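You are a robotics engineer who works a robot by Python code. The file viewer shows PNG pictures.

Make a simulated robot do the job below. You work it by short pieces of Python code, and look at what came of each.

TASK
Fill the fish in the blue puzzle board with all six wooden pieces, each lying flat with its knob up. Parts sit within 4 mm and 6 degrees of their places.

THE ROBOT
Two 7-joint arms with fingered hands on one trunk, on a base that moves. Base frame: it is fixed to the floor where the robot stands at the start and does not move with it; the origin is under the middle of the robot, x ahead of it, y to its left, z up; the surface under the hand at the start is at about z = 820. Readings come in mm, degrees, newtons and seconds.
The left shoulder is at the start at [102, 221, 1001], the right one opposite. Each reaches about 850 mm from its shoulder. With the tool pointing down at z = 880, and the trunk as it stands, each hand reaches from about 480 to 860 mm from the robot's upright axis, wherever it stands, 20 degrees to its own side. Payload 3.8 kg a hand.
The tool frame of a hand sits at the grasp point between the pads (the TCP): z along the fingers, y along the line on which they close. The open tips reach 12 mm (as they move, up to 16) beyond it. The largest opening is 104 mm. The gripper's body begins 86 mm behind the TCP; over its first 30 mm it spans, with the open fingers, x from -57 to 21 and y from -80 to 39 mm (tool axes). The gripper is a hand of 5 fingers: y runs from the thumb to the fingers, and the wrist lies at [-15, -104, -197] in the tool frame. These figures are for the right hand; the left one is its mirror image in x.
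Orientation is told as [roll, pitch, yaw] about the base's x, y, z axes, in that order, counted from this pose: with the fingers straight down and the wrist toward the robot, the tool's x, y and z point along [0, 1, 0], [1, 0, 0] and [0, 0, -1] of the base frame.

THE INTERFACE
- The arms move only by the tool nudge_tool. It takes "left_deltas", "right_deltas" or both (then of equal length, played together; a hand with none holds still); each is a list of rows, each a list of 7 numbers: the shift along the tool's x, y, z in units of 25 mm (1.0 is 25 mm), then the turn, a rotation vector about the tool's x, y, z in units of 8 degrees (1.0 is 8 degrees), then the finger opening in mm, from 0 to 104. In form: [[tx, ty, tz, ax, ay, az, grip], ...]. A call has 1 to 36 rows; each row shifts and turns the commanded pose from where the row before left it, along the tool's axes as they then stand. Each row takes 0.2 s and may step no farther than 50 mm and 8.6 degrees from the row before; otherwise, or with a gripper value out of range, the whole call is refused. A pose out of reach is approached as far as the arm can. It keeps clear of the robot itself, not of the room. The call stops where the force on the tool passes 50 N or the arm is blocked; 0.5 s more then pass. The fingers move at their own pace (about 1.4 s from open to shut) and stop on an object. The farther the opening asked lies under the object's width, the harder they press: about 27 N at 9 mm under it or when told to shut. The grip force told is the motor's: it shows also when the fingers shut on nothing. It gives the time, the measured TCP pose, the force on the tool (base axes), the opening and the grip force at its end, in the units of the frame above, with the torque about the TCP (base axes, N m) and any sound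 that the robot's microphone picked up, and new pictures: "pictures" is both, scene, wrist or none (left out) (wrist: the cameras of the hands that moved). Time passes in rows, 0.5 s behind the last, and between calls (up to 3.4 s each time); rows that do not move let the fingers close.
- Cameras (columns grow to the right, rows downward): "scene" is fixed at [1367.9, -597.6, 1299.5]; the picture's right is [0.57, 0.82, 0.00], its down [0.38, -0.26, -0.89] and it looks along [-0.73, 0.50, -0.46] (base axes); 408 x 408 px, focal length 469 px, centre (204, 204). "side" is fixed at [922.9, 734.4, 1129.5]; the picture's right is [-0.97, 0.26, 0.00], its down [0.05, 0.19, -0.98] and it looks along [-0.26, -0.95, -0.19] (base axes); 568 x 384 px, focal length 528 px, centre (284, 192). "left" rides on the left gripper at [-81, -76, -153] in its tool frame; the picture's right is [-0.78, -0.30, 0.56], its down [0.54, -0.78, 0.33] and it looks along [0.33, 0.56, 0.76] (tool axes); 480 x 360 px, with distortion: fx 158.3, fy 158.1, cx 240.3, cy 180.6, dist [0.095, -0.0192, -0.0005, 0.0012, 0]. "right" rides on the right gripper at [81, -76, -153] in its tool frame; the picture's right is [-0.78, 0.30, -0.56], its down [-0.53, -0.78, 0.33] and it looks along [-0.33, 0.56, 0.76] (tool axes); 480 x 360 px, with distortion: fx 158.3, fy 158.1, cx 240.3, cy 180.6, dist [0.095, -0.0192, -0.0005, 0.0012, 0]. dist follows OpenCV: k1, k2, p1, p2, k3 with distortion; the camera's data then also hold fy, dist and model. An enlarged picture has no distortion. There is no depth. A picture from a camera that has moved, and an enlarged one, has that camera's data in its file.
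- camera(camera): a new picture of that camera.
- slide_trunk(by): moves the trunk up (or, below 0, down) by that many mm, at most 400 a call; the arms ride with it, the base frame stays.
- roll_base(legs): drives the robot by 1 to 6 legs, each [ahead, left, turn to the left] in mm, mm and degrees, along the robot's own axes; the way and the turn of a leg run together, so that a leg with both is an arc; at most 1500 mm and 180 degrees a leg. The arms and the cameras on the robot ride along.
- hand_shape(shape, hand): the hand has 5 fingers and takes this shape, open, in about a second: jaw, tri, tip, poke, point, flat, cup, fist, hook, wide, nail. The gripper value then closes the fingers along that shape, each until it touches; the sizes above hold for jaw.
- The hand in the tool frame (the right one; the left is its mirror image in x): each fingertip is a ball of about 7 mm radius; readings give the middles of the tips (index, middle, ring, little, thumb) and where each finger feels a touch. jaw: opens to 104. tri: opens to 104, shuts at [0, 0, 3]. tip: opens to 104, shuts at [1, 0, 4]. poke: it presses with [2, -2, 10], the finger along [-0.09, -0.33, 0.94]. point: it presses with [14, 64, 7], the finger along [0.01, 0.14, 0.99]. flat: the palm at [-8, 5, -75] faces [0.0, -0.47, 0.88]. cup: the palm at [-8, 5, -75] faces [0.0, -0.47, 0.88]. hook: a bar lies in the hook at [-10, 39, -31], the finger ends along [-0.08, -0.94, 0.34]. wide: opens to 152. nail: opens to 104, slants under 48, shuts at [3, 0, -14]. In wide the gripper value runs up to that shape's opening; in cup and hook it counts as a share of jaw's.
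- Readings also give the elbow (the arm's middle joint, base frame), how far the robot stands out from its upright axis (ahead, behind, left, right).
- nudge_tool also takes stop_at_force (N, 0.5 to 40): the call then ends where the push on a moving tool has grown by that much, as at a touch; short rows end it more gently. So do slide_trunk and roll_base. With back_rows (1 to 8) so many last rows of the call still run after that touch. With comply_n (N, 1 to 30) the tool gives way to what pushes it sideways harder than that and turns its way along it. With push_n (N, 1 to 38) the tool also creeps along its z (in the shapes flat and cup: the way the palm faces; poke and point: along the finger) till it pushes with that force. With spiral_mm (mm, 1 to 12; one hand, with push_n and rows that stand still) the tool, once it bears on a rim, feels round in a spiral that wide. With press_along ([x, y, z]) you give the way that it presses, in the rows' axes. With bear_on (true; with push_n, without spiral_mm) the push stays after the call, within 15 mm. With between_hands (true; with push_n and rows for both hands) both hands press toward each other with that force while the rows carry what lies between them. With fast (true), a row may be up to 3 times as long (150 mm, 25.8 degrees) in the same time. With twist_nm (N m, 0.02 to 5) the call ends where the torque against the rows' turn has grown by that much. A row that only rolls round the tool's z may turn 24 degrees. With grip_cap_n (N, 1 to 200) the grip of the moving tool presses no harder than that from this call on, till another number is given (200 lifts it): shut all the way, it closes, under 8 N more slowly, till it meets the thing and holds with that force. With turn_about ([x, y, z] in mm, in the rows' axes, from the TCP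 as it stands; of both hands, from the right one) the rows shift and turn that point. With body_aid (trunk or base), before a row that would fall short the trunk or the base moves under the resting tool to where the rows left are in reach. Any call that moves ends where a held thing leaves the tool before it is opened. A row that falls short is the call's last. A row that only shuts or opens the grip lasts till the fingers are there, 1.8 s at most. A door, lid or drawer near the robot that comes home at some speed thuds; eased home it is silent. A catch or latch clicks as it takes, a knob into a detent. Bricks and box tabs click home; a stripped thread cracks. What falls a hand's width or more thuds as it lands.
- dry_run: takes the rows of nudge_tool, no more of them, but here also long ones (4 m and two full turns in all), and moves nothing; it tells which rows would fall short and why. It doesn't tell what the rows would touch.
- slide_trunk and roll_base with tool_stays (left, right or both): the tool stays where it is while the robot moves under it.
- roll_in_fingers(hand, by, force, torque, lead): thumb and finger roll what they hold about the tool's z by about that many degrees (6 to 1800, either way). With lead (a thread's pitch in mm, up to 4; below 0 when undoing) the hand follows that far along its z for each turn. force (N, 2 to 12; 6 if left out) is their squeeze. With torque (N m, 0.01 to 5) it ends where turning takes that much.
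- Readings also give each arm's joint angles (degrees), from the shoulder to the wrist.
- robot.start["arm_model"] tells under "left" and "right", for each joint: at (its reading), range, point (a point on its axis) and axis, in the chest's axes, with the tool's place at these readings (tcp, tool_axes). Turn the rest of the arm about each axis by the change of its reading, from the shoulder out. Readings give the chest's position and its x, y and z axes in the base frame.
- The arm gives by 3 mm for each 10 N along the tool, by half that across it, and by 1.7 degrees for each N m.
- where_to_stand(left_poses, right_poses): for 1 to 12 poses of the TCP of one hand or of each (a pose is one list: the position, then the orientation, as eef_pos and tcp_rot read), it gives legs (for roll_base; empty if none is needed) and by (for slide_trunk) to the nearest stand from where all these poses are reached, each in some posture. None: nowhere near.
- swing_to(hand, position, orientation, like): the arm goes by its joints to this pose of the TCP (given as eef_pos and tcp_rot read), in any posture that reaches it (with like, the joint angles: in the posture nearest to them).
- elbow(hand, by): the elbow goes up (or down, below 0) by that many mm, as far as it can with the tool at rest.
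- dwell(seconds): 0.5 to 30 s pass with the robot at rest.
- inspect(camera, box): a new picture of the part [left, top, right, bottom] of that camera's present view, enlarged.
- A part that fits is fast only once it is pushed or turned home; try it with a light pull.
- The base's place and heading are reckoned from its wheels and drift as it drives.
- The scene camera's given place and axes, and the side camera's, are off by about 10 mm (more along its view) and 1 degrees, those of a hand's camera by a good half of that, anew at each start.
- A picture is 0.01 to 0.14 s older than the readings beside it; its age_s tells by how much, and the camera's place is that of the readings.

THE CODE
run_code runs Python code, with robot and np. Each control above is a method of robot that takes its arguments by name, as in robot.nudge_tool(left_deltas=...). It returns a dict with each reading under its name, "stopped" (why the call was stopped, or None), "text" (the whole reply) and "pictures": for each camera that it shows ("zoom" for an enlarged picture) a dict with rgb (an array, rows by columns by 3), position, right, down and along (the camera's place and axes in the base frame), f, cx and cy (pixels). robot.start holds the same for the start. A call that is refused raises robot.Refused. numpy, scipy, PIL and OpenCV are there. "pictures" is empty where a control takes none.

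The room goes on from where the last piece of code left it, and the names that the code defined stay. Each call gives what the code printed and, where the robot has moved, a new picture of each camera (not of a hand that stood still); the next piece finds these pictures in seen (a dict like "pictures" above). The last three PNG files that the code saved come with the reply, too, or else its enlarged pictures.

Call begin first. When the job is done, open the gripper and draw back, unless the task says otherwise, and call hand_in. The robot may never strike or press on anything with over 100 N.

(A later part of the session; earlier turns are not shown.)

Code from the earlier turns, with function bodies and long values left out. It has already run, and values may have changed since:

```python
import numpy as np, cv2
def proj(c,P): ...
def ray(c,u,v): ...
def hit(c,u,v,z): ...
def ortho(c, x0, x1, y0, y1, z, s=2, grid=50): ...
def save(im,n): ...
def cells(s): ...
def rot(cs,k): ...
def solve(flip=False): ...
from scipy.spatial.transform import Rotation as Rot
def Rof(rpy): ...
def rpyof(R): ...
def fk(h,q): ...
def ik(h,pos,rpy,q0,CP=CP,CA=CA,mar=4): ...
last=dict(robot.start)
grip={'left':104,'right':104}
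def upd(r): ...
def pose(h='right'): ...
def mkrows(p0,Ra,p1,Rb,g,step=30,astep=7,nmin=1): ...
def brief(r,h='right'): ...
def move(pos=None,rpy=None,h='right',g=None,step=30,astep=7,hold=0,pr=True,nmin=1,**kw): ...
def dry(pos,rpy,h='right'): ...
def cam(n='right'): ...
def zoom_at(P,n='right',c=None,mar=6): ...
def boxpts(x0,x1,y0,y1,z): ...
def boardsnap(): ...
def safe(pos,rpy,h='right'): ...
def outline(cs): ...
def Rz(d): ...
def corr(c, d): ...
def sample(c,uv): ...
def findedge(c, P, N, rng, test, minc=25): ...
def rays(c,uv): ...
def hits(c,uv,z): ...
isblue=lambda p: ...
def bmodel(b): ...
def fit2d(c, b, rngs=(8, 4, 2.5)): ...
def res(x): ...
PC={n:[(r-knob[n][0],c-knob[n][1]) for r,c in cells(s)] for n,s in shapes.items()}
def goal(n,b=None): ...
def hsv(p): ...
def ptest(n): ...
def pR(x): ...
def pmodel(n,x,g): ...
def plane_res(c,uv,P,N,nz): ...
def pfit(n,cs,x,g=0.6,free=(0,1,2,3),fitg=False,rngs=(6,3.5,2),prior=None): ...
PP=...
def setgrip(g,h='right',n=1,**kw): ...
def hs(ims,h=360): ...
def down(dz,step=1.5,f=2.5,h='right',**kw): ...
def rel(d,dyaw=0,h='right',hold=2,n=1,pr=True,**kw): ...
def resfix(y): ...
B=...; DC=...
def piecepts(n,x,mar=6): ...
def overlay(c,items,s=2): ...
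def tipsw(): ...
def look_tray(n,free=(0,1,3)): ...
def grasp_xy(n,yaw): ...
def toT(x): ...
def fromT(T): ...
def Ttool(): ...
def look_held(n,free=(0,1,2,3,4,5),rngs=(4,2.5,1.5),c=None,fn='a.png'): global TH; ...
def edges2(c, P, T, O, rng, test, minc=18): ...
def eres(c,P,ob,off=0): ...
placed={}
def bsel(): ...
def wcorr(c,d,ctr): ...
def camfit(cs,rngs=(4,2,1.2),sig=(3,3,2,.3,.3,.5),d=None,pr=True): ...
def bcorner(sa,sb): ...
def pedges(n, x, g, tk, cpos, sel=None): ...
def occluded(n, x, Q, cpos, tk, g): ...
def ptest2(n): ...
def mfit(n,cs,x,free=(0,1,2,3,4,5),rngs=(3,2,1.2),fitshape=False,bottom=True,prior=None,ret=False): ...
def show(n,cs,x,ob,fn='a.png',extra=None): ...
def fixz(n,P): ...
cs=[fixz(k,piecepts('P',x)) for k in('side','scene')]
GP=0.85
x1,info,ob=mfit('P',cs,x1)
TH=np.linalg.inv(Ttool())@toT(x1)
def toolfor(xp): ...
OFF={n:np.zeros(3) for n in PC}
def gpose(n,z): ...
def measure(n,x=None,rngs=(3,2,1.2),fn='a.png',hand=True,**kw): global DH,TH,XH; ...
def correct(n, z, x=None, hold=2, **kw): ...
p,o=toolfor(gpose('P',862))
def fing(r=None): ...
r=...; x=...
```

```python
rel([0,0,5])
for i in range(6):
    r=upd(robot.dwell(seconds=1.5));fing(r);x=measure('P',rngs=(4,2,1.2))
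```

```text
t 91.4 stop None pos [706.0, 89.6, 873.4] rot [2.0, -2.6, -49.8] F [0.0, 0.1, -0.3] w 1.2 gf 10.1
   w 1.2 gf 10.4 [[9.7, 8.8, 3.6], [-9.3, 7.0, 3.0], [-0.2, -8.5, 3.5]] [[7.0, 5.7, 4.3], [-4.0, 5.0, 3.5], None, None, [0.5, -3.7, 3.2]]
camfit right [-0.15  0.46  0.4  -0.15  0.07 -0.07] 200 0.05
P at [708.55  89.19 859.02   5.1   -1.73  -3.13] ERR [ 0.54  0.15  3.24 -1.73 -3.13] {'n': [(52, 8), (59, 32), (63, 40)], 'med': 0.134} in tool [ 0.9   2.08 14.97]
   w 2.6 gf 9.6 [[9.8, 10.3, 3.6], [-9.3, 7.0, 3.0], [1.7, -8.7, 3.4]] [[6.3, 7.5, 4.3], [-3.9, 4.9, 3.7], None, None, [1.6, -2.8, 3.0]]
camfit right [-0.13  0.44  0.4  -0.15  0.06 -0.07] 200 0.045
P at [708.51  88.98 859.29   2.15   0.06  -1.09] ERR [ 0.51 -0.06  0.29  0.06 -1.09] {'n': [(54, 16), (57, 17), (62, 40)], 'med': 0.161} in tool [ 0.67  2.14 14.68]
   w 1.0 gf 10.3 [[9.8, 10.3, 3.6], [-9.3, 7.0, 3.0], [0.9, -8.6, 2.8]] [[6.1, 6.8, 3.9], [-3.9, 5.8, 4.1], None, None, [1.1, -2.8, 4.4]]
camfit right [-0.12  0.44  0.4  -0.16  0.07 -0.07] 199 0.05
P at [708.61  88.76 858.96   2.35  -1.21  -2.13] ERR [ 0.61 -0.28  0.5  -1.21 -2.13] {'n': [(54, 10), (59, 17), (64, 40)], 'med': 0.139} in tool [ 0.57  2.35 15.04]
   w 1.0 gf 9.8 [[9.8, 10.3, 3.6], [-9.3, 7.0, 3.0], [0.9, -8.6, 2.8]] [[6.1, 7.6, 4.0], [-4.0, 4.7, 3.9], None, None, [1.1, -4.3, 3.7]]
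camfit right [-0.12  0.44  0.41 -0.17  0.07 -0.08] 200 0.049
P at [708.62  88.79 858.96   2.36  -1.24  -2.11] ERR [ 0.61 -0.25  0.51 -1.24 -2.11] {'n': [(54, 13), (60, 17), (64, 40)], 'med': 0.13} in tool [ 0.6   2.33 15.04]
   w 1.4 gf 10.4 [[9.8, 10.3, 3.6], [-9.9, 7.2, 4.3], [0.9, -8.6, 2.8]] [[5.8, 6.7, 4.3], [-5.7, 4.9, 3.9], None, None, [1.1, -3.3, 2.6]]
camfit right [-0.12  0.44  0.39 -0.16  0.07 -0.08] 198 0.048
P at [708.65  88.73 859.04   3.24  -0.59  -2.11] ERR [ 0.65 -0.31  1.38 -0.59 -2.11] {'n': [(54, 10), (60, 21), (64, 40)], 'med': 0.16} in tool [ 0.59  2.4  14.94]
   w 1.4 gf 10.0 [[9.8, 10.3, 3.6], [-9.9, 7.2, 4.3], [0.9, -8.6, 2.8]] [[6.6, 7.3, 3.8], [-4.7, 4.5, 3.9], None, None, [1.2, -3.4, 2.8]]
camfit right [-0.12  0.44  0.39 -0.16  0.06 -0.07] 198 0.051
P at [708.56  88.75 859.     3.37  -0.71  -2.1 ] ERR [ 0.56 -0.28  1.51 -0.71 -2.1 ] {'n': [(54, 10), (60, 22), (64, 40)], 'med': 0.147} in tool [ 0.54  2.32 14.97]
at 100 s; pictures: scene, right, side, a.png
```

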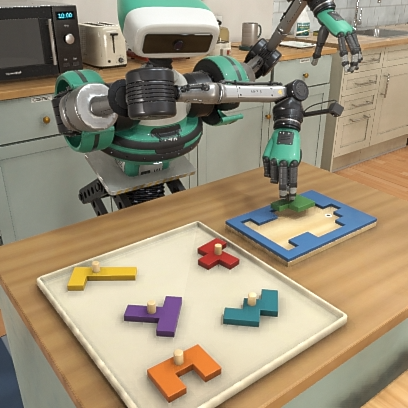

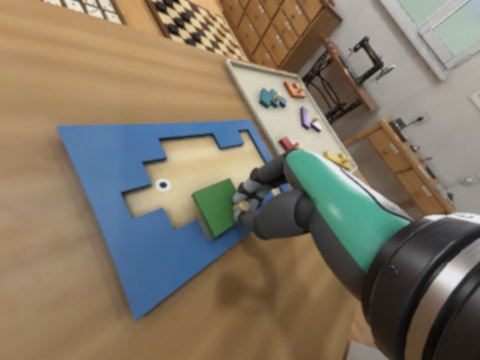

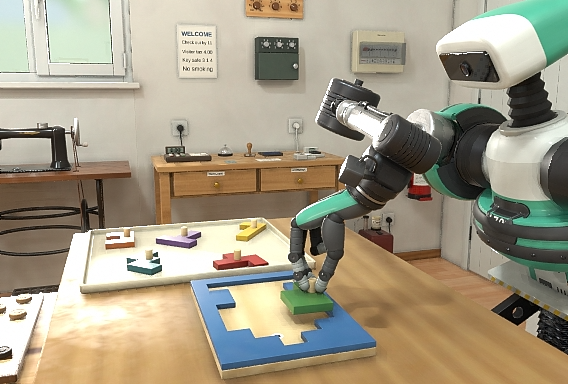

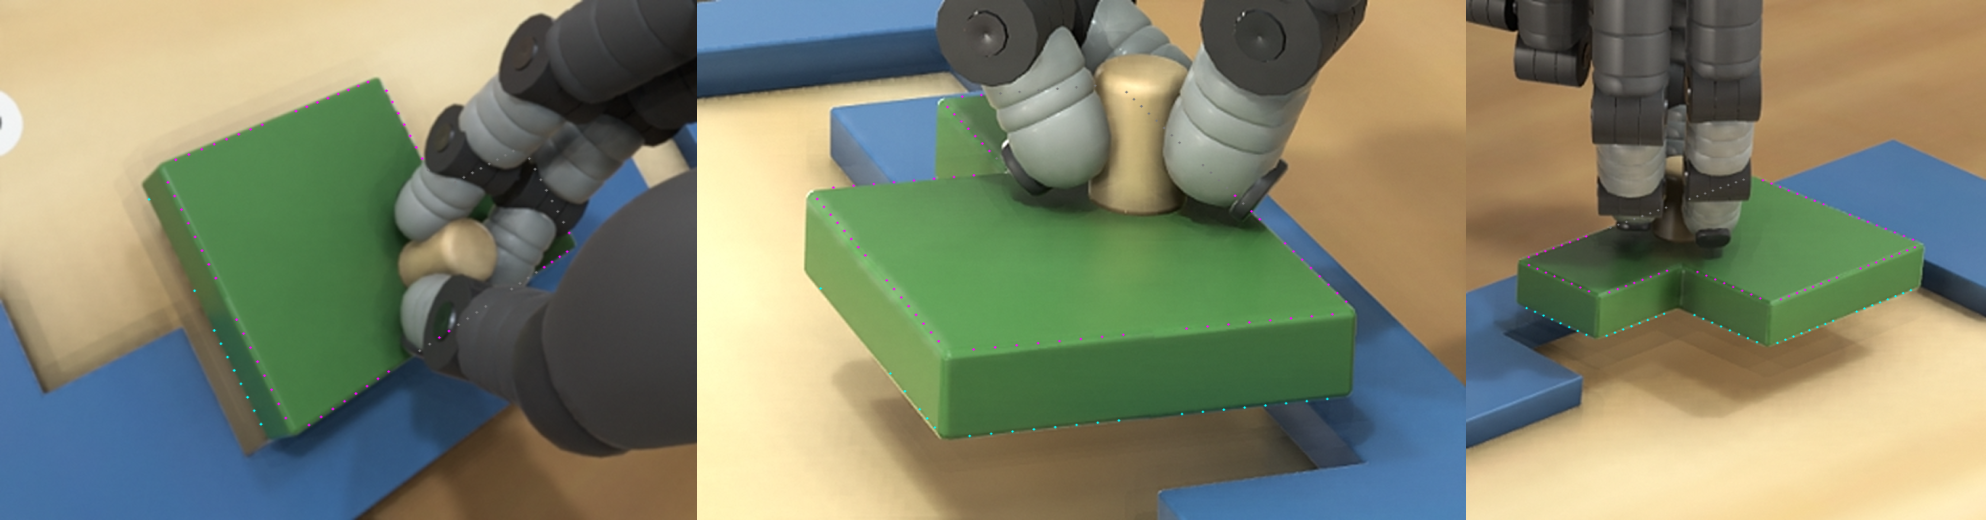

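```python
def err(n,x=None):
    x=XH if x is None else x
    e=x-gpose(n,x[2]);e[3]=(e[3]+180)%360-180;return e
def maxdev(n,x=None):
    x=XH if x is None else x
    a=pedges(n,x,GP,12,np.zeros(3))[1];b=pedges(n,gpose(n,x[2]),GP,12,np.zeros(3))
    return (((a-b[1])*b[3]).sum(1)).max()
def servo(n,zs,tol=0.55,gain=1.0):
    for z in zs:
        correct(n,z,step=3,hold=1);measure(n,rngs=(4,2,1.2))
        e=err(n);print('      maxdev',round(maxdev(n),2))
        if z==zs[-1] and maxdev(n)<tol and max(abs(e[4:]))<1.6: return True
    return False
print(servo('P',[856,854,854,854]))
```

```text
t 101.0 stop None pos [704.1, 88.4, 869.4] rot [1.0, -0.6, -51.4] F [1.0, -0.6, -0.5] w 1.4 gf 10.3
camfit right [ 0.99  1.02  0.56 -0.18  0.04 -0.05] 200 0.046
P at [708.21  88.86 855.77   1.84  -0.06  -0.14] ERR [ 0.21 -0.18 -0.01 -0.06 -0.14] {'n': [(54, 10), (56, 18), (65, 40)], 'med': 0.148} in tool [ 1.76  2.31 14.26]
      maxdev 0.24
t 101.5 stop None pos [704.3, 90.4, 867.7] rot [0.8, -0.2, -51.2] F [0.5, 0.8, -0.5] w 1.4 gf 9.9
camfit right [-0.91  0.11  0.22 -0.22  0.03  0.04] 203 0.055
P at [707.61  89.49 854.43   1.89   0.16   0.06] ERR [-0.39  0.45  0.03  0.16  0.06] {'n': [(54, 10), (56, 18), (64, 40)], 'med': 0.16} in tool [ 2.45  3.41 13.51]
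      maxdev 0.52
True
at 102 s; pictures: scene, right, side, a.png
```

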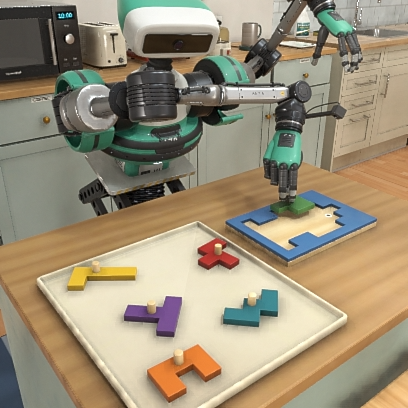

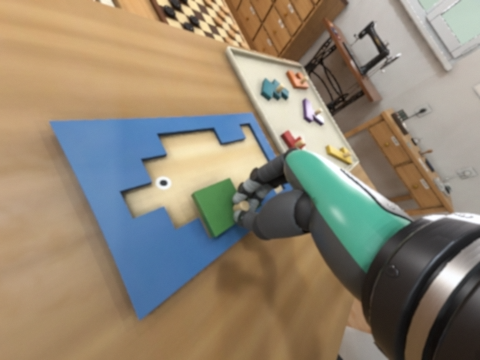

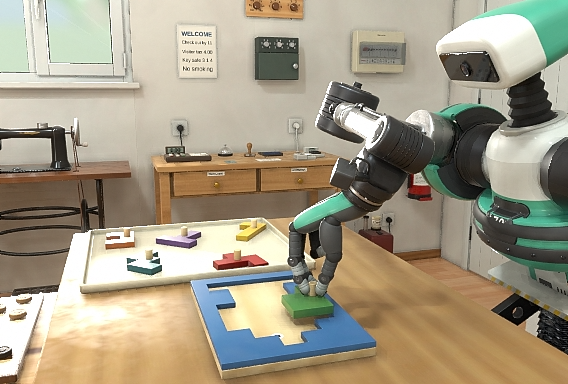

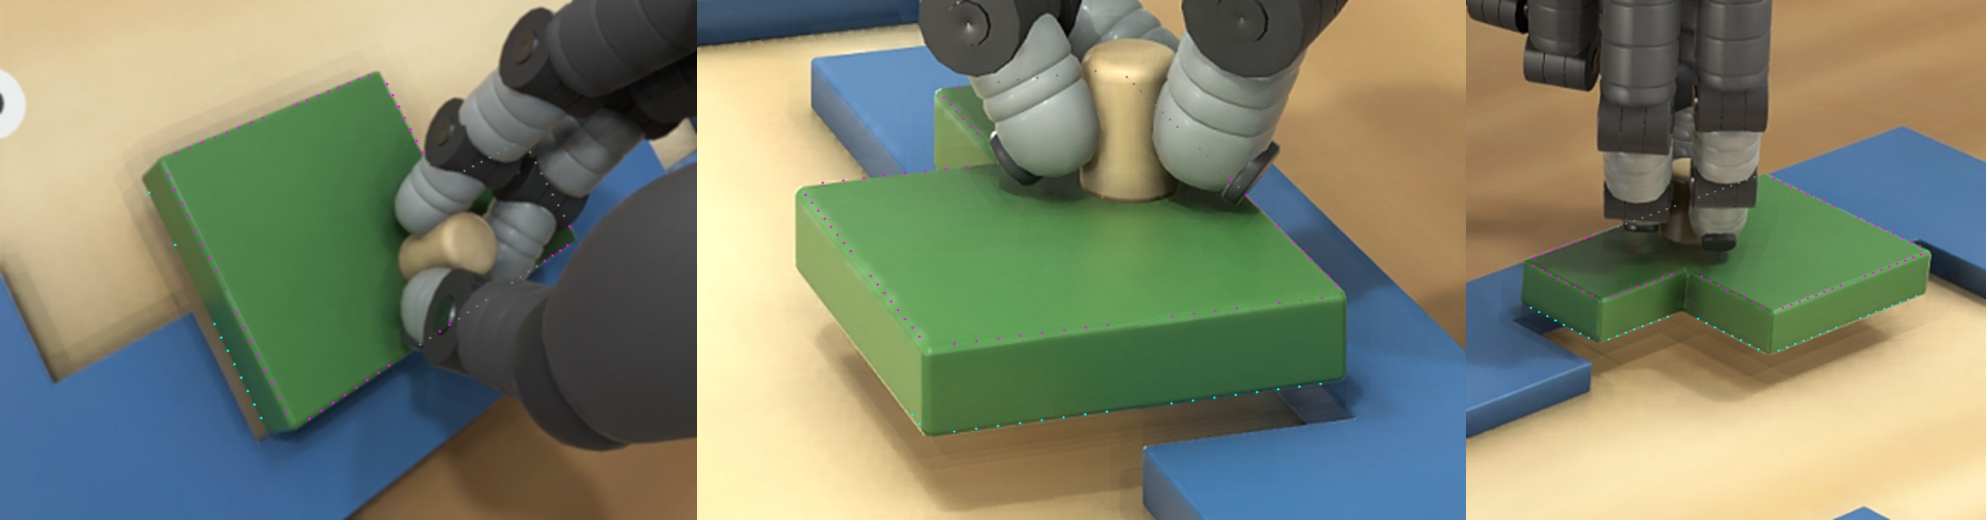

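```python
def lower(n,z,frac=0.5,f=3.5):
    x=np.array(XH);g=gpose(n,x[2]);e=err(n)
    d=np.array([-e[0]*frac,-e[1]*frac,z-x[2]])
    p0,Ra=pose();rows=mkrows(p0,Ra,p0+d,Ra,grip['right'],1.5)+[[0,0,0,0,0,0,grip['right']]]*2
    r=upd(robot.nudge_tool(right_deltas=rows,stop_at_force=f));brief(r);print('   meanF',r.get('right_mean force'))
    measure(n,rngs=(3,2,1.2),bottom=False)
    return r
r=lower('P',847)
if not r['stopped'] and max(abs(err('P')[4:]))<2.5: r=lower('P',842.3)
```

```text
t 103.1 stop None pos [705.9, 89.2, 859.2] rot [0.8, -0.2, -51.2] F [-0.3, -0.3, 0.3] w 1.4 gf 10.0
   meanF [-0.14, -0.09, -0.48]
camfit right [ 0.96  0.89  0.96 -0.21 -0.07 -0.04] 201 0.047
P at [708.12  88.78 845.71   2.04   0.15   0.12] ERR [ 0.11 -0.26  0.19  0.15  0.12] {'n': [(53, 0), (57, 0), (65, 0)], 'med': 0.136} in tool [-0.08  1.81 14.34]
t 104.3 stop None pos [704.1, 90.2, 857.0] rot [0.8, -0.2, -51.2] F [0.6, 0.9, -0.3] w 1.4 gf 10.4
   meanF [0.01, -0.3, 0.04]
camfit right [ 0.68  0.93 -0.31 -0.27 -0.07 -0.  ] 207 0.051
P at [707.71  89.1  842.28   2.16  -0.24  -0.56] ERR [-0.3   0.06  0.3  -0.24 -0.56] {'n': [(52, 0), (57, 0), (65, 0)], 'med': 0.141} in tool [ 0.81  3.39 14.3 ]
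at 104 s; pictures: scene, right, side, a.png
```

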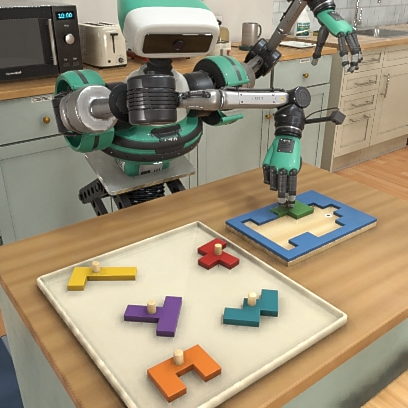

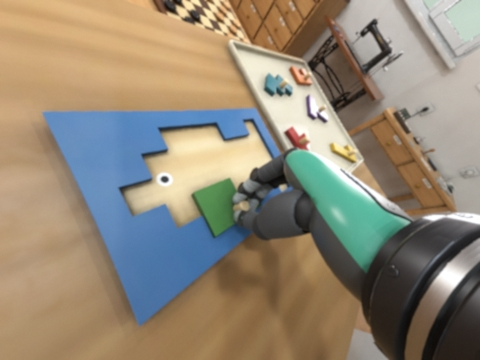

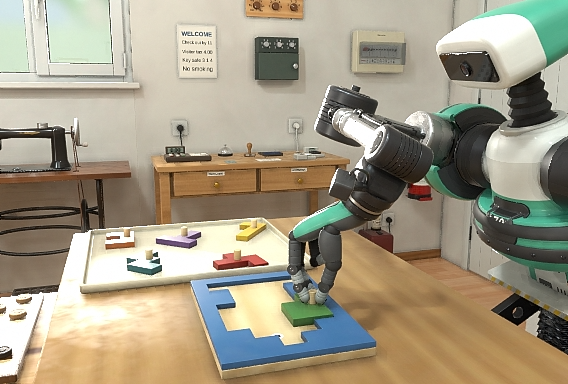

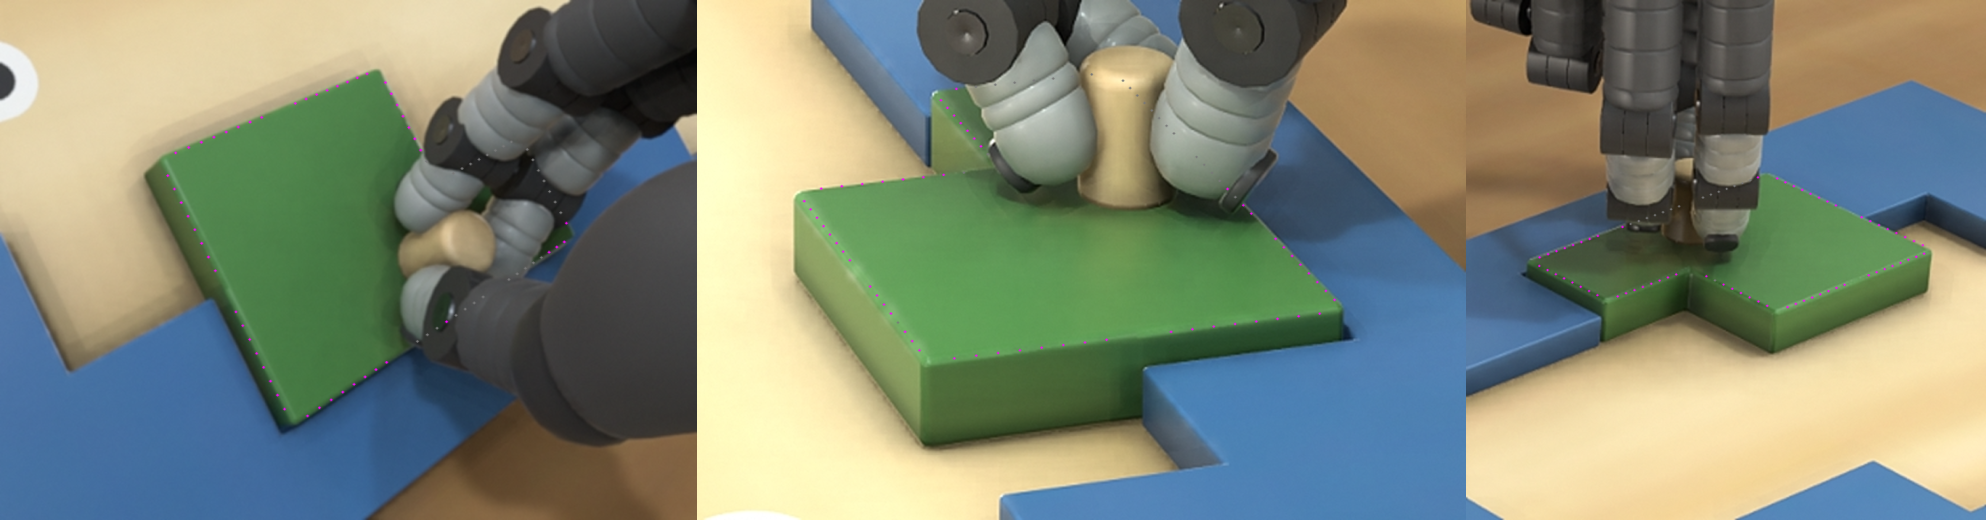

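```python
r=rel([0,0,-0.8],hold=3);print(r.get('right_mean force'))
def release(n,g=24):
    r=setgrip(12,n=1);r=setgrip(g,n=3);fing(r)
    r=rel([0,0,22],n=5,hold=0,stop_at_force=4)
    r=rel([0,0,25],n=2)
    placed[n]=True
    x=gpose(n,842.2)
    measure(n,x,bottom=False);placed[n]=np.array(XH);print('maxdev',maxdev(n))
release('P')
```

```text
t 105.2 stop None pos [704.3, 90.3, 856.9] rot [0.8, -0.2, -51.2] F [0.6, -0.5, 0.5] w 1.4 gf 9.9
[-0.07, -0.14, 0.82]
   w 22.9 gf 0.2 [[9.4, 18.9, 4.4], [-8.5, 18.8, 2.8], [-0.9, -19.3, 2.9]] None
t 109.1 stop None pos [705.3, 89.7, 878.8] rot [0.8, -0.2, -51.2] F [-0.3, 0.4, -0.5] w 22.9 gf 0.0
t 111.3 stop None pos [704.0, 90.4, 902.6] rot [0.8, -0.4, -51.3] F [-0.2, -0.1, -0.3] w 22.9 gf 0.1
camfit right [ 1.14 -0.28 -0.4  -0.19 -0.08  0.01] 202 0.055
P at [707.99  89.4  842.39   2.21  -0.19  -0.41] ERR [-0.01  0.36  0.35 -0.19 -0.41] {'n': [(72, 0), (68, 0), (73, 0)], 'med': 0.137} in tool [ 0.94  1.94 59.73]
maxdev 0.5524534856612386
at 111 s; pictures: scene, right, side, a.png
```

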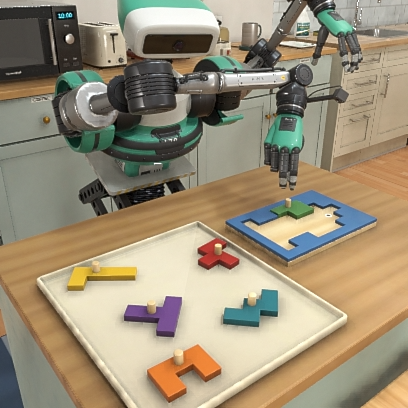

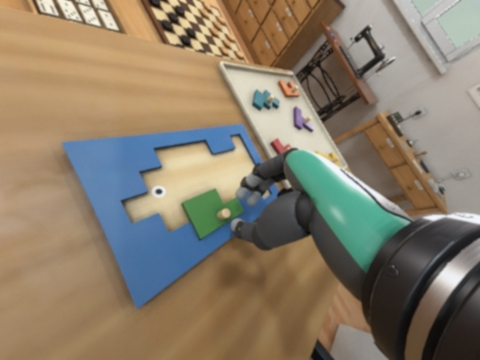

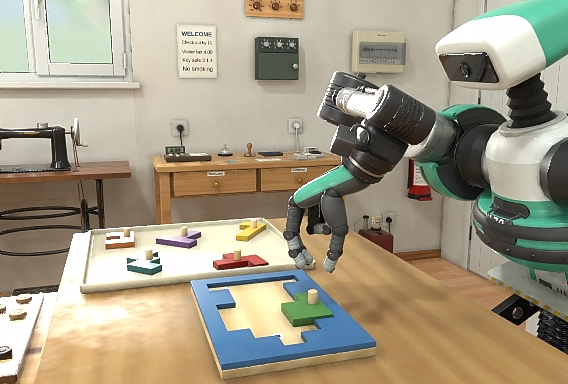

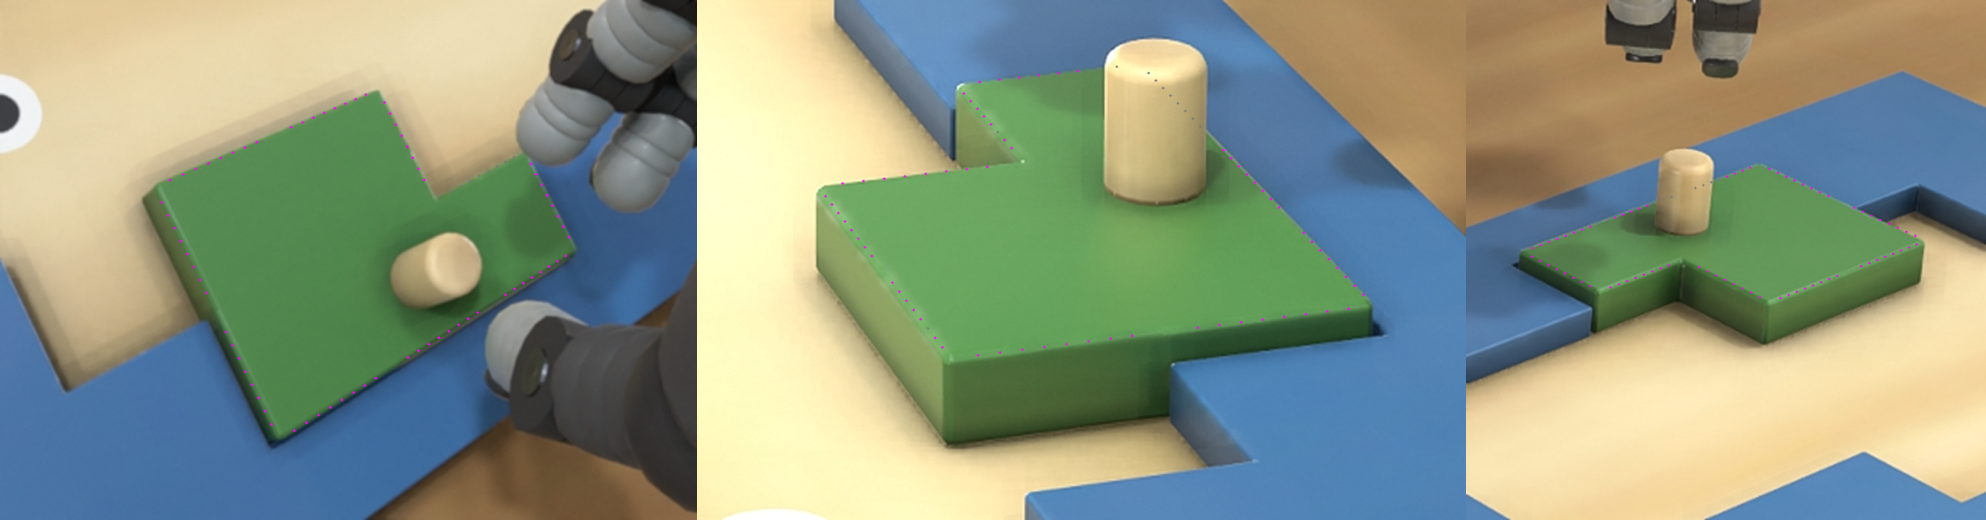

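```python
def drypath(wps):
    p0,Ra=pose();rows=[]
    for p,o in wps:
        rows+=mkrows(p0,Ra,np.array(p,float),Rof(o),grip['right'],120,20);p0,Ra=np.array(p,float),Rof(o)
    t=robot.dry_run(right_deltas=rows)['text'];print(len(rows),t.split('\n')[0]);return 'every row is in reach' in t
def plan(n,yp):
    g,yg=goal(n);d=(yg-PP[n][3]+180)%360-180;k=PP[n][:2]
    return drypath([([*k,915],[0,0,yp]),([*k,851],[0,0,yp]),([*k,915],[0,0,yp]),([*(k+g[:2])/2,915],[0,0,yp+d/2]),([*g[:2],905],[0,0,yp+d]),([*g[:2],856],[0,0,yp+d])])
move([720,40,925],[0,0,-50],pr=False)
for yp in(-100,-85,-70): plan('F',yp)
def hover(n,yp):
    setgrip(28)
    r=move([*grasp_xy(n,yp),915],[0,0,yp],astep=6);print(r['right_elbow'],r['right_joint angles'])
    assert not r['stopped']
    r=move([*grasp_xy(n,yp),880],[0,0,yp],hold=2,step=12);print(r['right_elbow'])
    look_tray(n)
def lowergrip(n,yp):
    r=move([*grasp_xy(n,yp),868],[0,0,yp],hold=1,nmin=2)
    look_tray(n)
    r=move([*grasp_xy(n,yp),851],[0,0,yp],hold=2,step=3,stop_at_force=3);print(r['right_elbow'])
    look_tray(n)
    p,R=pose();k=R.T@(PP[n][:3]-p);print('knob in tool',k,r.get('right_touch'));return k,r
```

```text
16 every row is in reach
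15 every row is in reach
15 every row is in reach
at 113 s; pictures: scene, right, side
```

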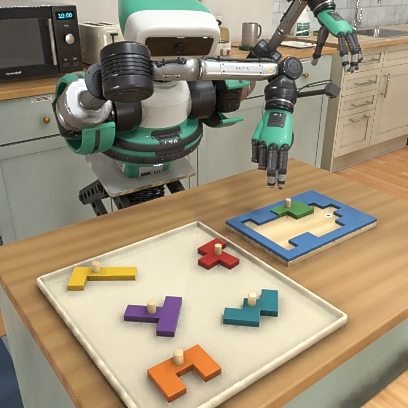

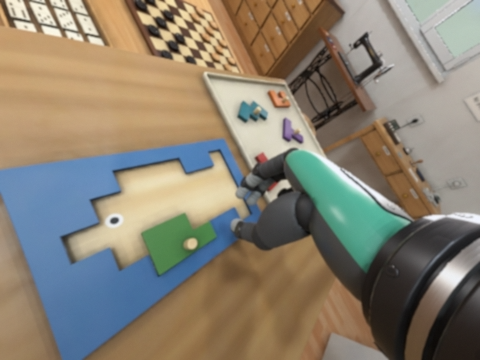

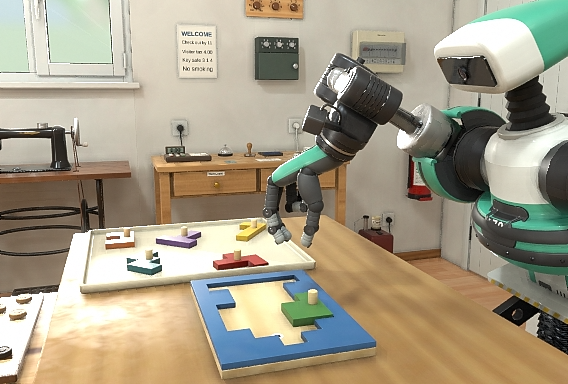

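```python
hover('F',-88)
k,r=lowergrip('F',-88)
```

```text
t 115.2 stop None pos [772.7, -144.5, 915.5] rot [0.0, 0.4, -87.8] F [0.0, 0.4, 1.4] w 26.1 gf 0.1
[534.9, -281.9, 1151.4] [143.4, 17.2, -119.8, 81.3, 101.9, -107.7, 138.1]
t 116.3 stop None pos [767.4, -145.6, 878.4] rot [0.0, -0.5, -87.8] F [0.4, -0.1, -0.2] w 26.1 gf 0.1
[538.8, -283.5, 1140.3]
F [ 770.19 -147.05  836.     11.63    0.      0.  ] 83 0.18
  free z [ 770.66 -146.62  836.93   11.75    0.      0.  ]
t 117.2 stop None pos [770.7, -145.5, 870.0] rot [-0.1, 0.3, -88.3] F [1.0, -0.3, 0.3] w 26.1 gf 0.2
F [ 770.72 -146.05  836.     11.82    0.      0.  ] 73 0.15
  free z [ 770.95 -145.87  836.35   11.88    0.      0.  ]
t 119.1 stop None pos [770.8, -143.5, 850.9] rot [0.4, 0.0, -87.8] F [-1.2, 0.9, 0.5] w 26.1 gf 0.0
[545.0, -284.6, 1125.2]
F [ 766.91 -147.7   836.     11.64    0.      0.  ] 57 0.15
  free z [ 767.1  -147.42  836.65   11.73    0.      0.  ]
knob in tool [-4.15  4.05 14.87] None
at 119 s; pictures: scene, right, side, a.png
```

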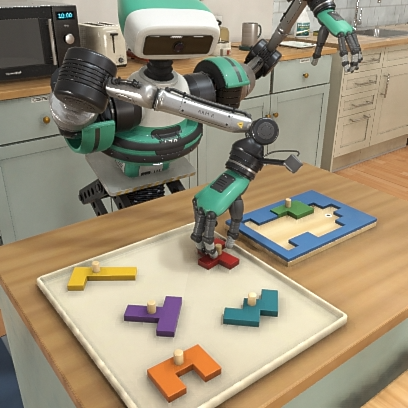

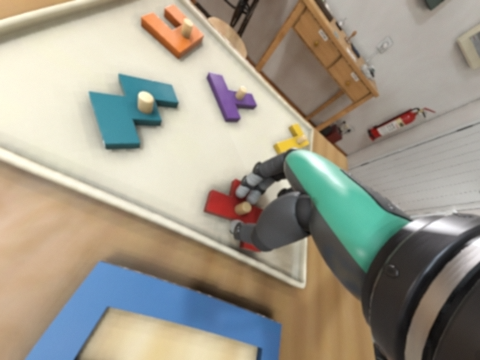

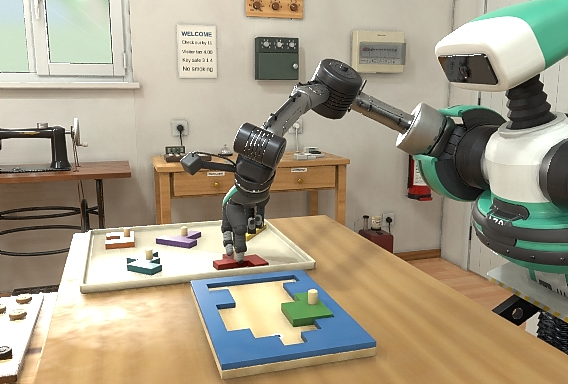

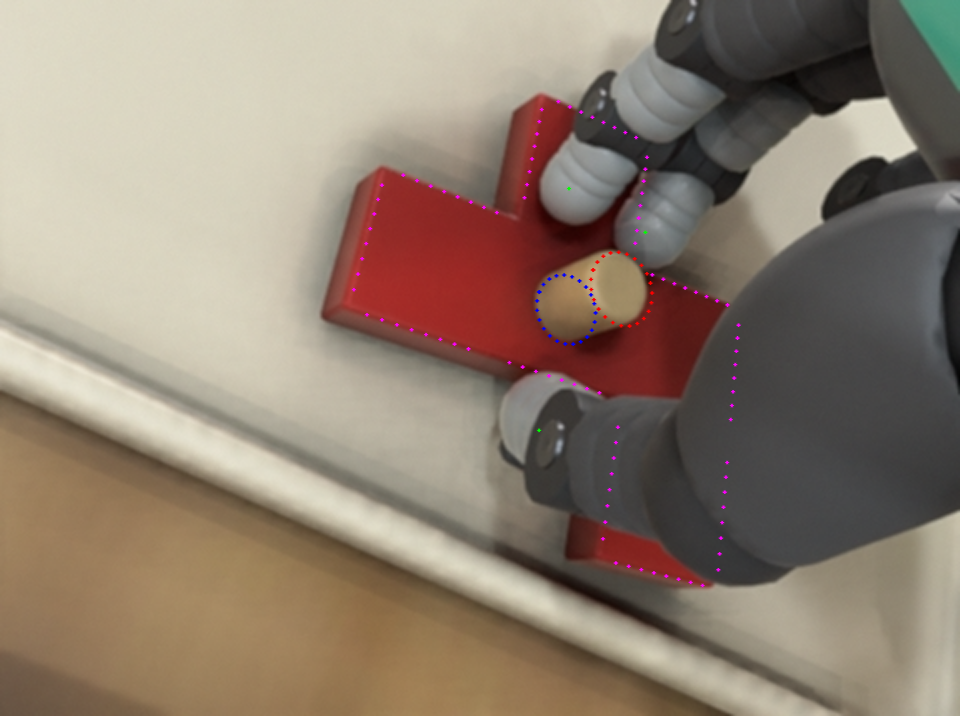

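```python
def centre(n,tol=1.2,it=4):
    for i in range(it):
        p,R=pose();k=R.T@(PP[n][:3]-p);d=k-[0.3,2.0,15.0];print('knob in tool',k)
        if np.hypot(*d[:2])<tol and abs(d[2])<1.3: return True
        rel(R@d*0.8,hold=1);look_tray(n)
    p,R=pose();k=R.T@(PP[n][:3]-p);print('knob in tool',k)
    return np.hypot(*(k[:2]-[0.3,2]))<2
def measure_tray(n,rngs=(5,3,2,1.2)):
    global TH
    x=fromT(Ttool()@TH)
    cs=[fixz(k,piecepts(n,x,10)) for k in('side','scene')]
    z=corr(zoom_at(piecepts(n,x,10)),DC)
    x1,info,ob=mfit(n,cs,x,rngs=rngs)
    x2,info2,ob2=mfit(n,[z],x1,free=(0,1,2),rngs=(4,2,1.2))
    TH=np.linalg.inv(Ttool())@toT(x2)
    print('held',n,x1,info,x2[:3],'in tool',TH[:3,3],np.degrees(TH[:2,2]));show(n,cs,x1,ob,'b.png');show(n,[z],x2,ob2,'a.png')
def grab(n):
    global TH
    r=setgrip(0,n=4,grip_cap_n=10);fing(r)
    TH=np.linalg.inv(Ttool())@toT(PP[n])
    r=rel([0,0,32],n=6,stop_at_force=6);fing(r)
    measure_tray(n)
if centre('F'): grab('F')
```

```text
knob in tool [-4.15  4.05 14.87]
t 119.8 stop None pos [767.2, -145.8, 851.2] rot [0.4, 0.0, -87.8] F [-0.2, 0.3, 1.0] w 26.1 gf 0.0
F [ 768.27 -147.68  836.     11.71    0.      0.  ] 66 0.15
  free z [ 768.44 -147.38  836.67   11.81    0.      0.  ]
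knob in tool [ 0.89  1.92 15.21]
   w 2.1 gf 7.0 [[9.3, 8.6, 4.6], [-9.1, 5.9, 3.1], [-1.0, -11.4, 2.7]] [[6.1, 5.8, 4.9], [-4.3, 5.0, 4.3], None, None, [0.2, -4.9, 3.4]]
t 123.5 stop None pos [767.5, -145.5, 882.0] rot [0.4, 0.0, -87.8] F [0.7, -0.4, 0.2] w 0.0 gf 6.9
   w 0.0 gf 6.9 [[9.6, 8.7, 4.8], [-9.2, 6.3, 4.0], [0.3, -9.5, 3.1]] [[7.4, 6.1, 4.8], [-4.1, 4.6, 3.8], None, None, [0.6, -5.5, 4.3]]
held F [ 768.7  -145.99  867.19   18.18    1.5    -0.2 ] {'n': [(80, 40), (67, 37)], 'med': 0.088} [ 769.78 -147.96  866.74] in tool [ 2.07  2.55 15.28] [0.14 1.49]
at 124 s; pictures: scene, right, side, b.png, a.png
```

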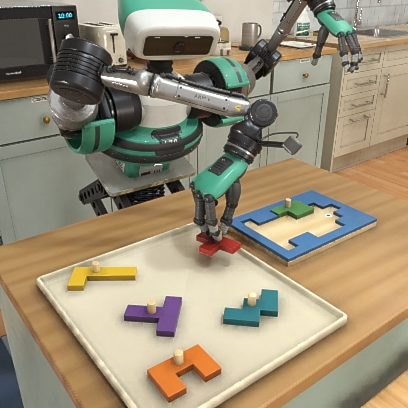

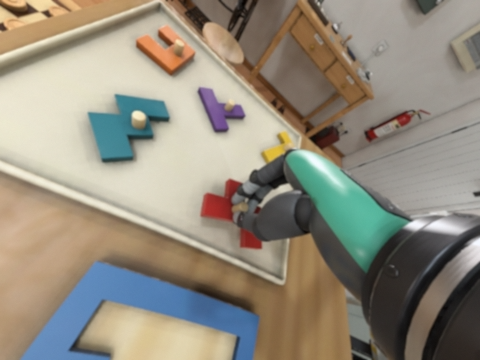

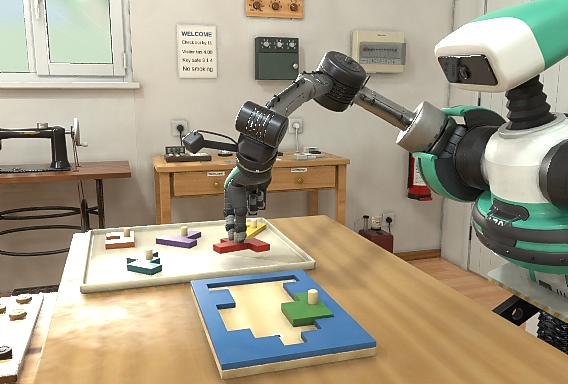

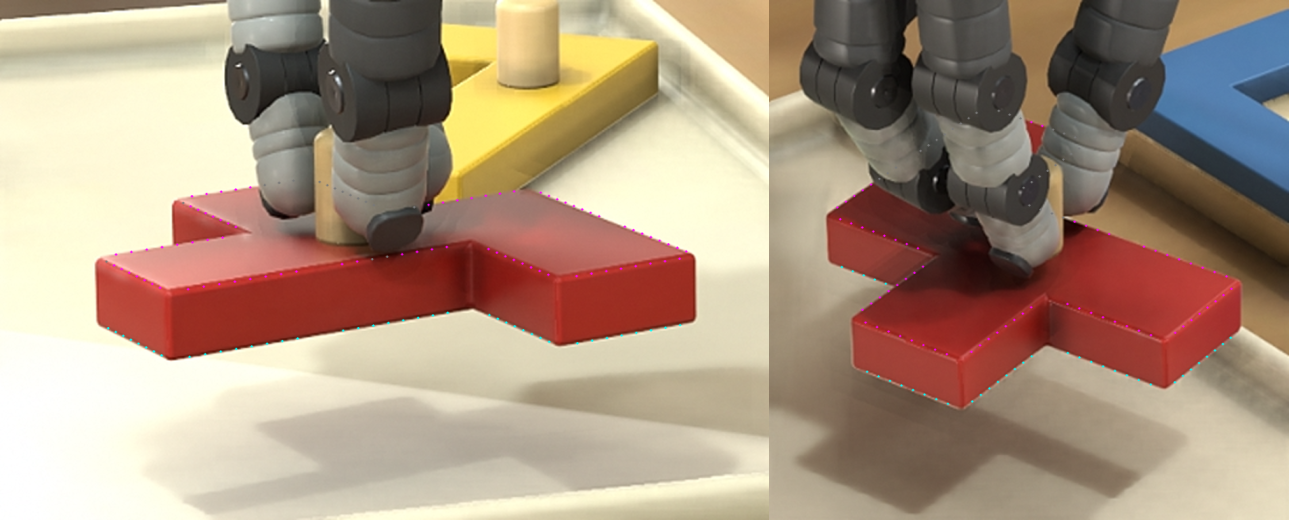

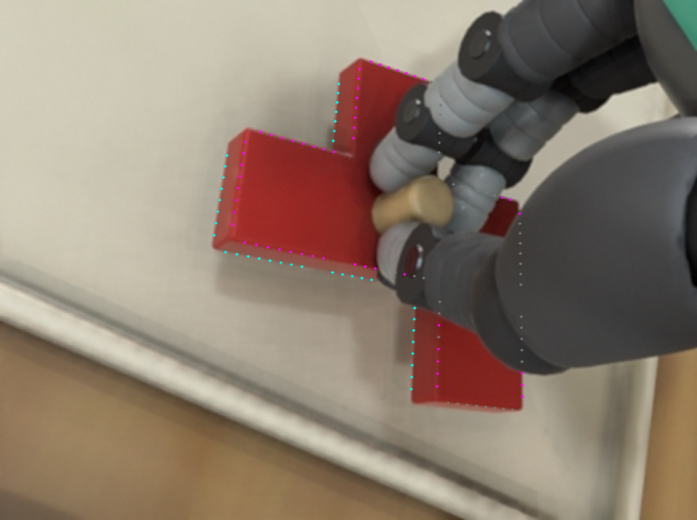

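```python
def carry(n,zh=876):
    p0,R_=pose();y0=last['right_tcp_rot'][2]
    r=rel([0,0,915-p0[2]],n=3,hold=0,pr=False)
    p,o=toolfor(gpose(n,898));print(p,o)
    pm=(pose()[0]+p)/2;om=[0,0,(y0+o[2])/2]
    assert drypath([(pm,om),(p,o)])
    for a,b in((pm,om),(p,o)):
        r=move(a,b,step=18,astep=5);print(r['right_elbow'],r['right_joint angles']);fing(r)
        assert not r['stopped']
    p,o=toolfor(gpose(n,zh))
    r=move(p,o,step=8,hold=2);print(r['right_elbow'])
    measure(n,rngs=(7,5,3,2,1.2))
carry('F')
```

```text
[763.26 143.21 913.2 ] [ 0.14 -1.49 75.88]
10 every row is in reach
t 128.4 stop None pos [765.8, -1.1, 913.8] rot [-0.1, 0.5, -5.9] F [0.3, 0.3, 0.1] w 1.8 gf 7.3
[530.0, -302.3, 1152.2] [143.9, 21.1, -110.5, 100.3, 83.9, -73.1, 85.1]
   w 1.8 gf 7.3 [[9.6, 8.7, 4.8], [-9.3, 6.3, 3.4], [1.3, -11.1, 3.3]] [[7.1, 6.0, 4.8], [-3.5, 4.4, 3.3], None, None, [0.7, -5.1, 3.0]]
t 132.1 stop None pos [763.1, 143.8, 911.9] rot [-0.1, -1.2, 75.6] F [0.1, 0.6, -0.6] w 1.4 gf 7.1
[579.3, -241.9, 1062.1] [121.3, 9.7, -89.7, 72.1, 110.0, -58.7, -15.0]
   w 1.4 gf 7.1 [[9.6, 8.7, 4.8], [-8.5, 5.0, 4.4], [-0.2, -10.1, 2.6]] [[7.4, 6.2, 5.6], [-3.5, 3.5, 3.8], None, None, [1.8, -5.5, 3.4]]
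t 133.2 stop None pos [762.9, 144.4, 891.7] rot [0.2, -1.7, 75.9] F [-0.5, -0.2, -0.1] w 1.4 gf 6.8
[576.4, -244.9, 1052.0]
camfit right [ 0.8  -0.6  -0.36  0.28 -0.08 -0.  ] 108 0.055
F at [ 762.18  145.49  876.73 -180.5    -0.86    0.61] ERR [ 0.25 -1.1  -2.35 -0.86  0.61] {'n': [(53, 29), (88, 42), (73, 38)], 'med': 0.094} in tool [ 1.82  1.02 14.99]
at 133 s; pictures: scene, right, side, a.png
```

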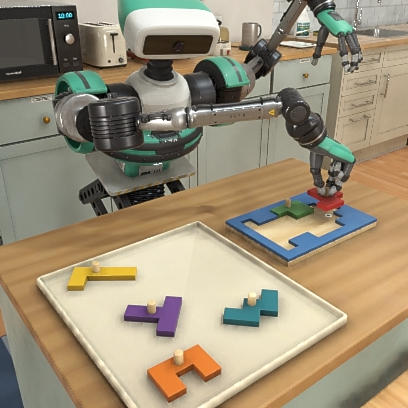

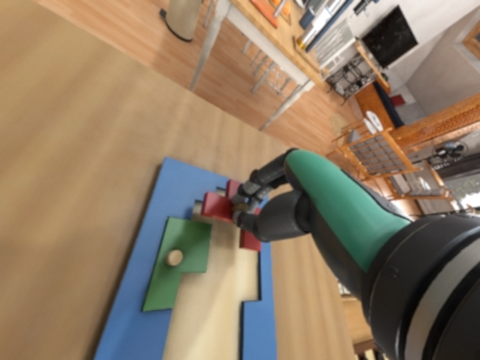

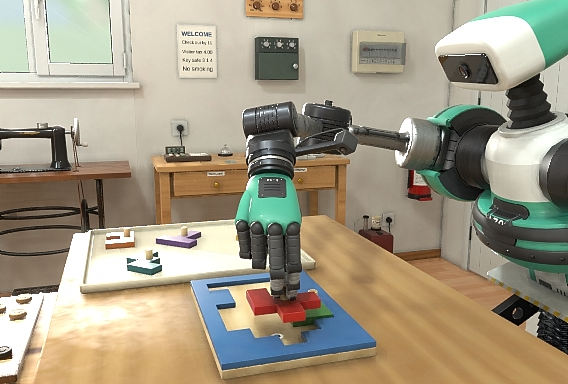

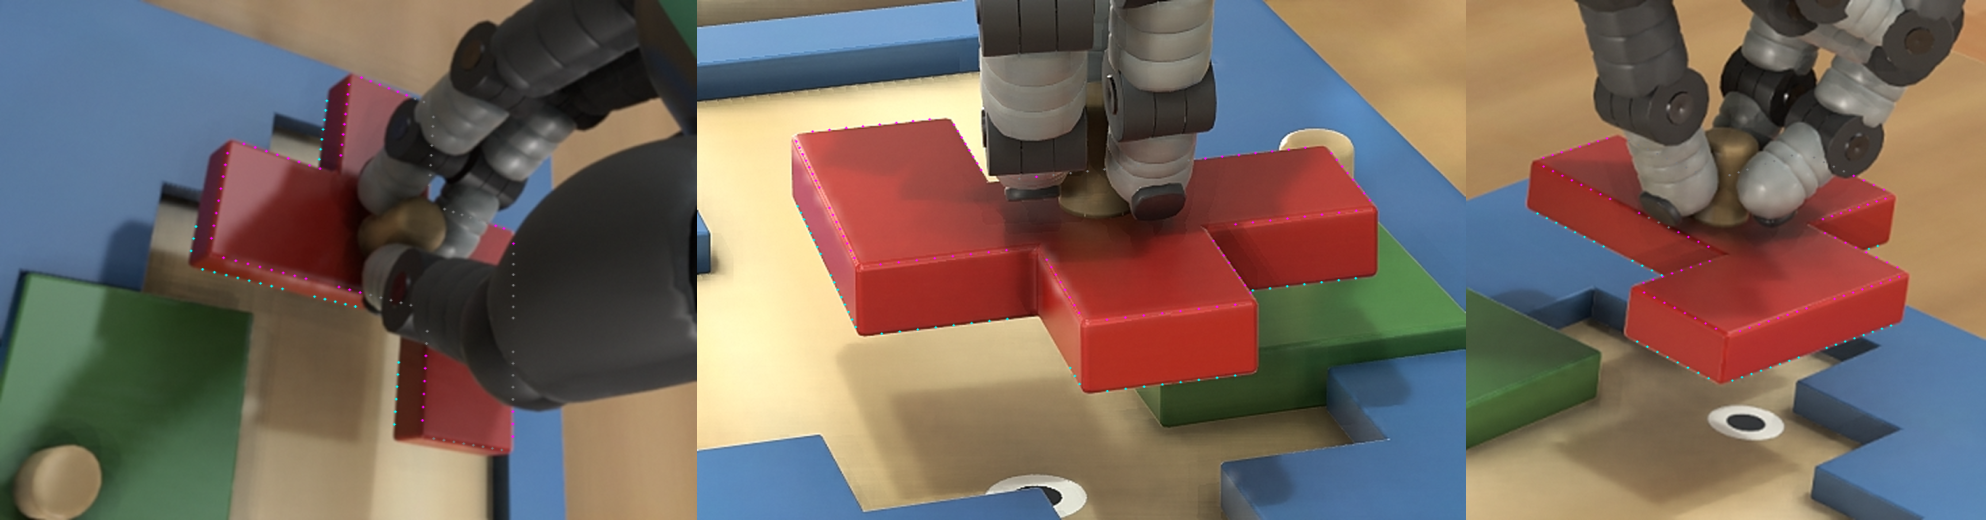

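```python
def servo(n,zs,tol=0.6):
    for z in zs:
        correct(n,z,step=4,hold=1);measure(n,rngs=(4,2,1.2))
        e=err(n);print('      maxdev',round(maxdev(n),2))
        if z==zs[-1] and maxdev(n)<tol and max(abs(e[4:]))<1.5: return True
    return False
def insert(n):
    for z in (851,846.5,842.3):
        r=lower(n,z,frac=0.5)
        print('      maxdev',round(maxdev(n),2))
        if r['stopped'] or max(abs(err(n)[4:]))>2.5 or XH[2]>z+2 or maxdev(n)>1.8: return False
    return True
if servo('F',[864,857.5,857.5,857.5,857.5]): print(insert('F'))
```

```text
t 134.4 stop None pos [763.2, 144.6, 878.5] rot [-0.1, -2.4, 78.3] F [-0.8, 0.4, -0.2] w 1.4 gf 7.1
camfit right [ 1.48 -0.34 -0.34  0.23 -0.16 -0.09] 102 0.058
F at [ 761.99  145.93  864.36 -178.05    0.09   -0.05] ERR [ 0.06 -0.65  0.09  0.09 -0.05] {'n': [(51, 27), (87, 46), (73, 38)], 'med': 0.102} in tool [ 3.05  0.59 14.1 ]
      maxdev 0.69
t 135.2 stop None pos [763.8, 145.0, 871.8] rot [-0.1, -2.4, 78.3] F [0.7, -0.1, -0.9] w 1.4 gf 7.0
camfit right [ 0.73  0.18 -0.55  0.21 -0.19 -0.01] 97 0.05
F at [ 762.17  146.86  856.98 -178.06    0.06   -0.01] ERR [ 0.23  0.28  0.08  0.06 -0.01] {'n': [(53, 25), (88, 38), (73, 38)], 'med': 0.116} in tool [ 2.64  0.63 14.55]
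      maxdev 0.34
t 136.6 stop None pos [763.7, 144.6, 866.6] rot [-0.1, -2.4, 78.3] F [0.3, 0.8, 0.2] w 1.4 gf 7.1
   meanF [-0.03, 0.46, -0.79]
camfit right [ 0.53  0.16 -0.26  0.15 -0.15 -0.07] 97 0.058
F at [ 762.48  147.26  852.   -178.07   -0.09    0.08] ERR [ 0.55  0.68  0.08 -0.09  0.08] {'n': [(53, 0), (89, 0), (73, 0)], 'med': 0.11} in tool [ 2.29  1.51 14.59]
      maxdev 0.7
t 138.0 stop None pos [763.9, 145.0, 860.3] rot [-0.1, -2.4, 78.3] F [0.0, 0.9, -0.3] w 1.4 gf 7.1
   meanF [0.29, 0.35, -0.54]
camfit right [ 0.68 -0.1  -0.21  0.17 -0.16  0.02] 108 0.055
F at [ 761.69  146.57  845.96 -178.     -0.04    0.07] ERR [-0.25 -0.01  0.14 -0.04  0.07] {'n': [(52, 0), (88, 0), (73, 0)], 'med': 0.102} in tool [ 3.16  0.48 14.36]
      maxdev 0.36
t 139.2 stop None pos [762.8, 143.3, 856.3] rot [-0.1, -2.4, 78.3] F [0.5, -0.4, 1.1] w 1.4 gf 6.9
   meanF [-0.11, 0.19, 0.55]
camfit right [-0.29  0.57  0.16  0.16 -0.12 -0.02] 129 0.098
F at [ 761.83  146.06  842.43 -177.83   -0.05   -0.11] ERR [-0.1  -0.52  0.31 -0.05 -0.11] {'n': [(53, 0), (87, 0), (73, 0)], 'med': 0.097} in tool [ 1.15  1.42 14.29]
      maxdev 0.73
True
at 139 s; pictures: scene, right, side, a.png
```

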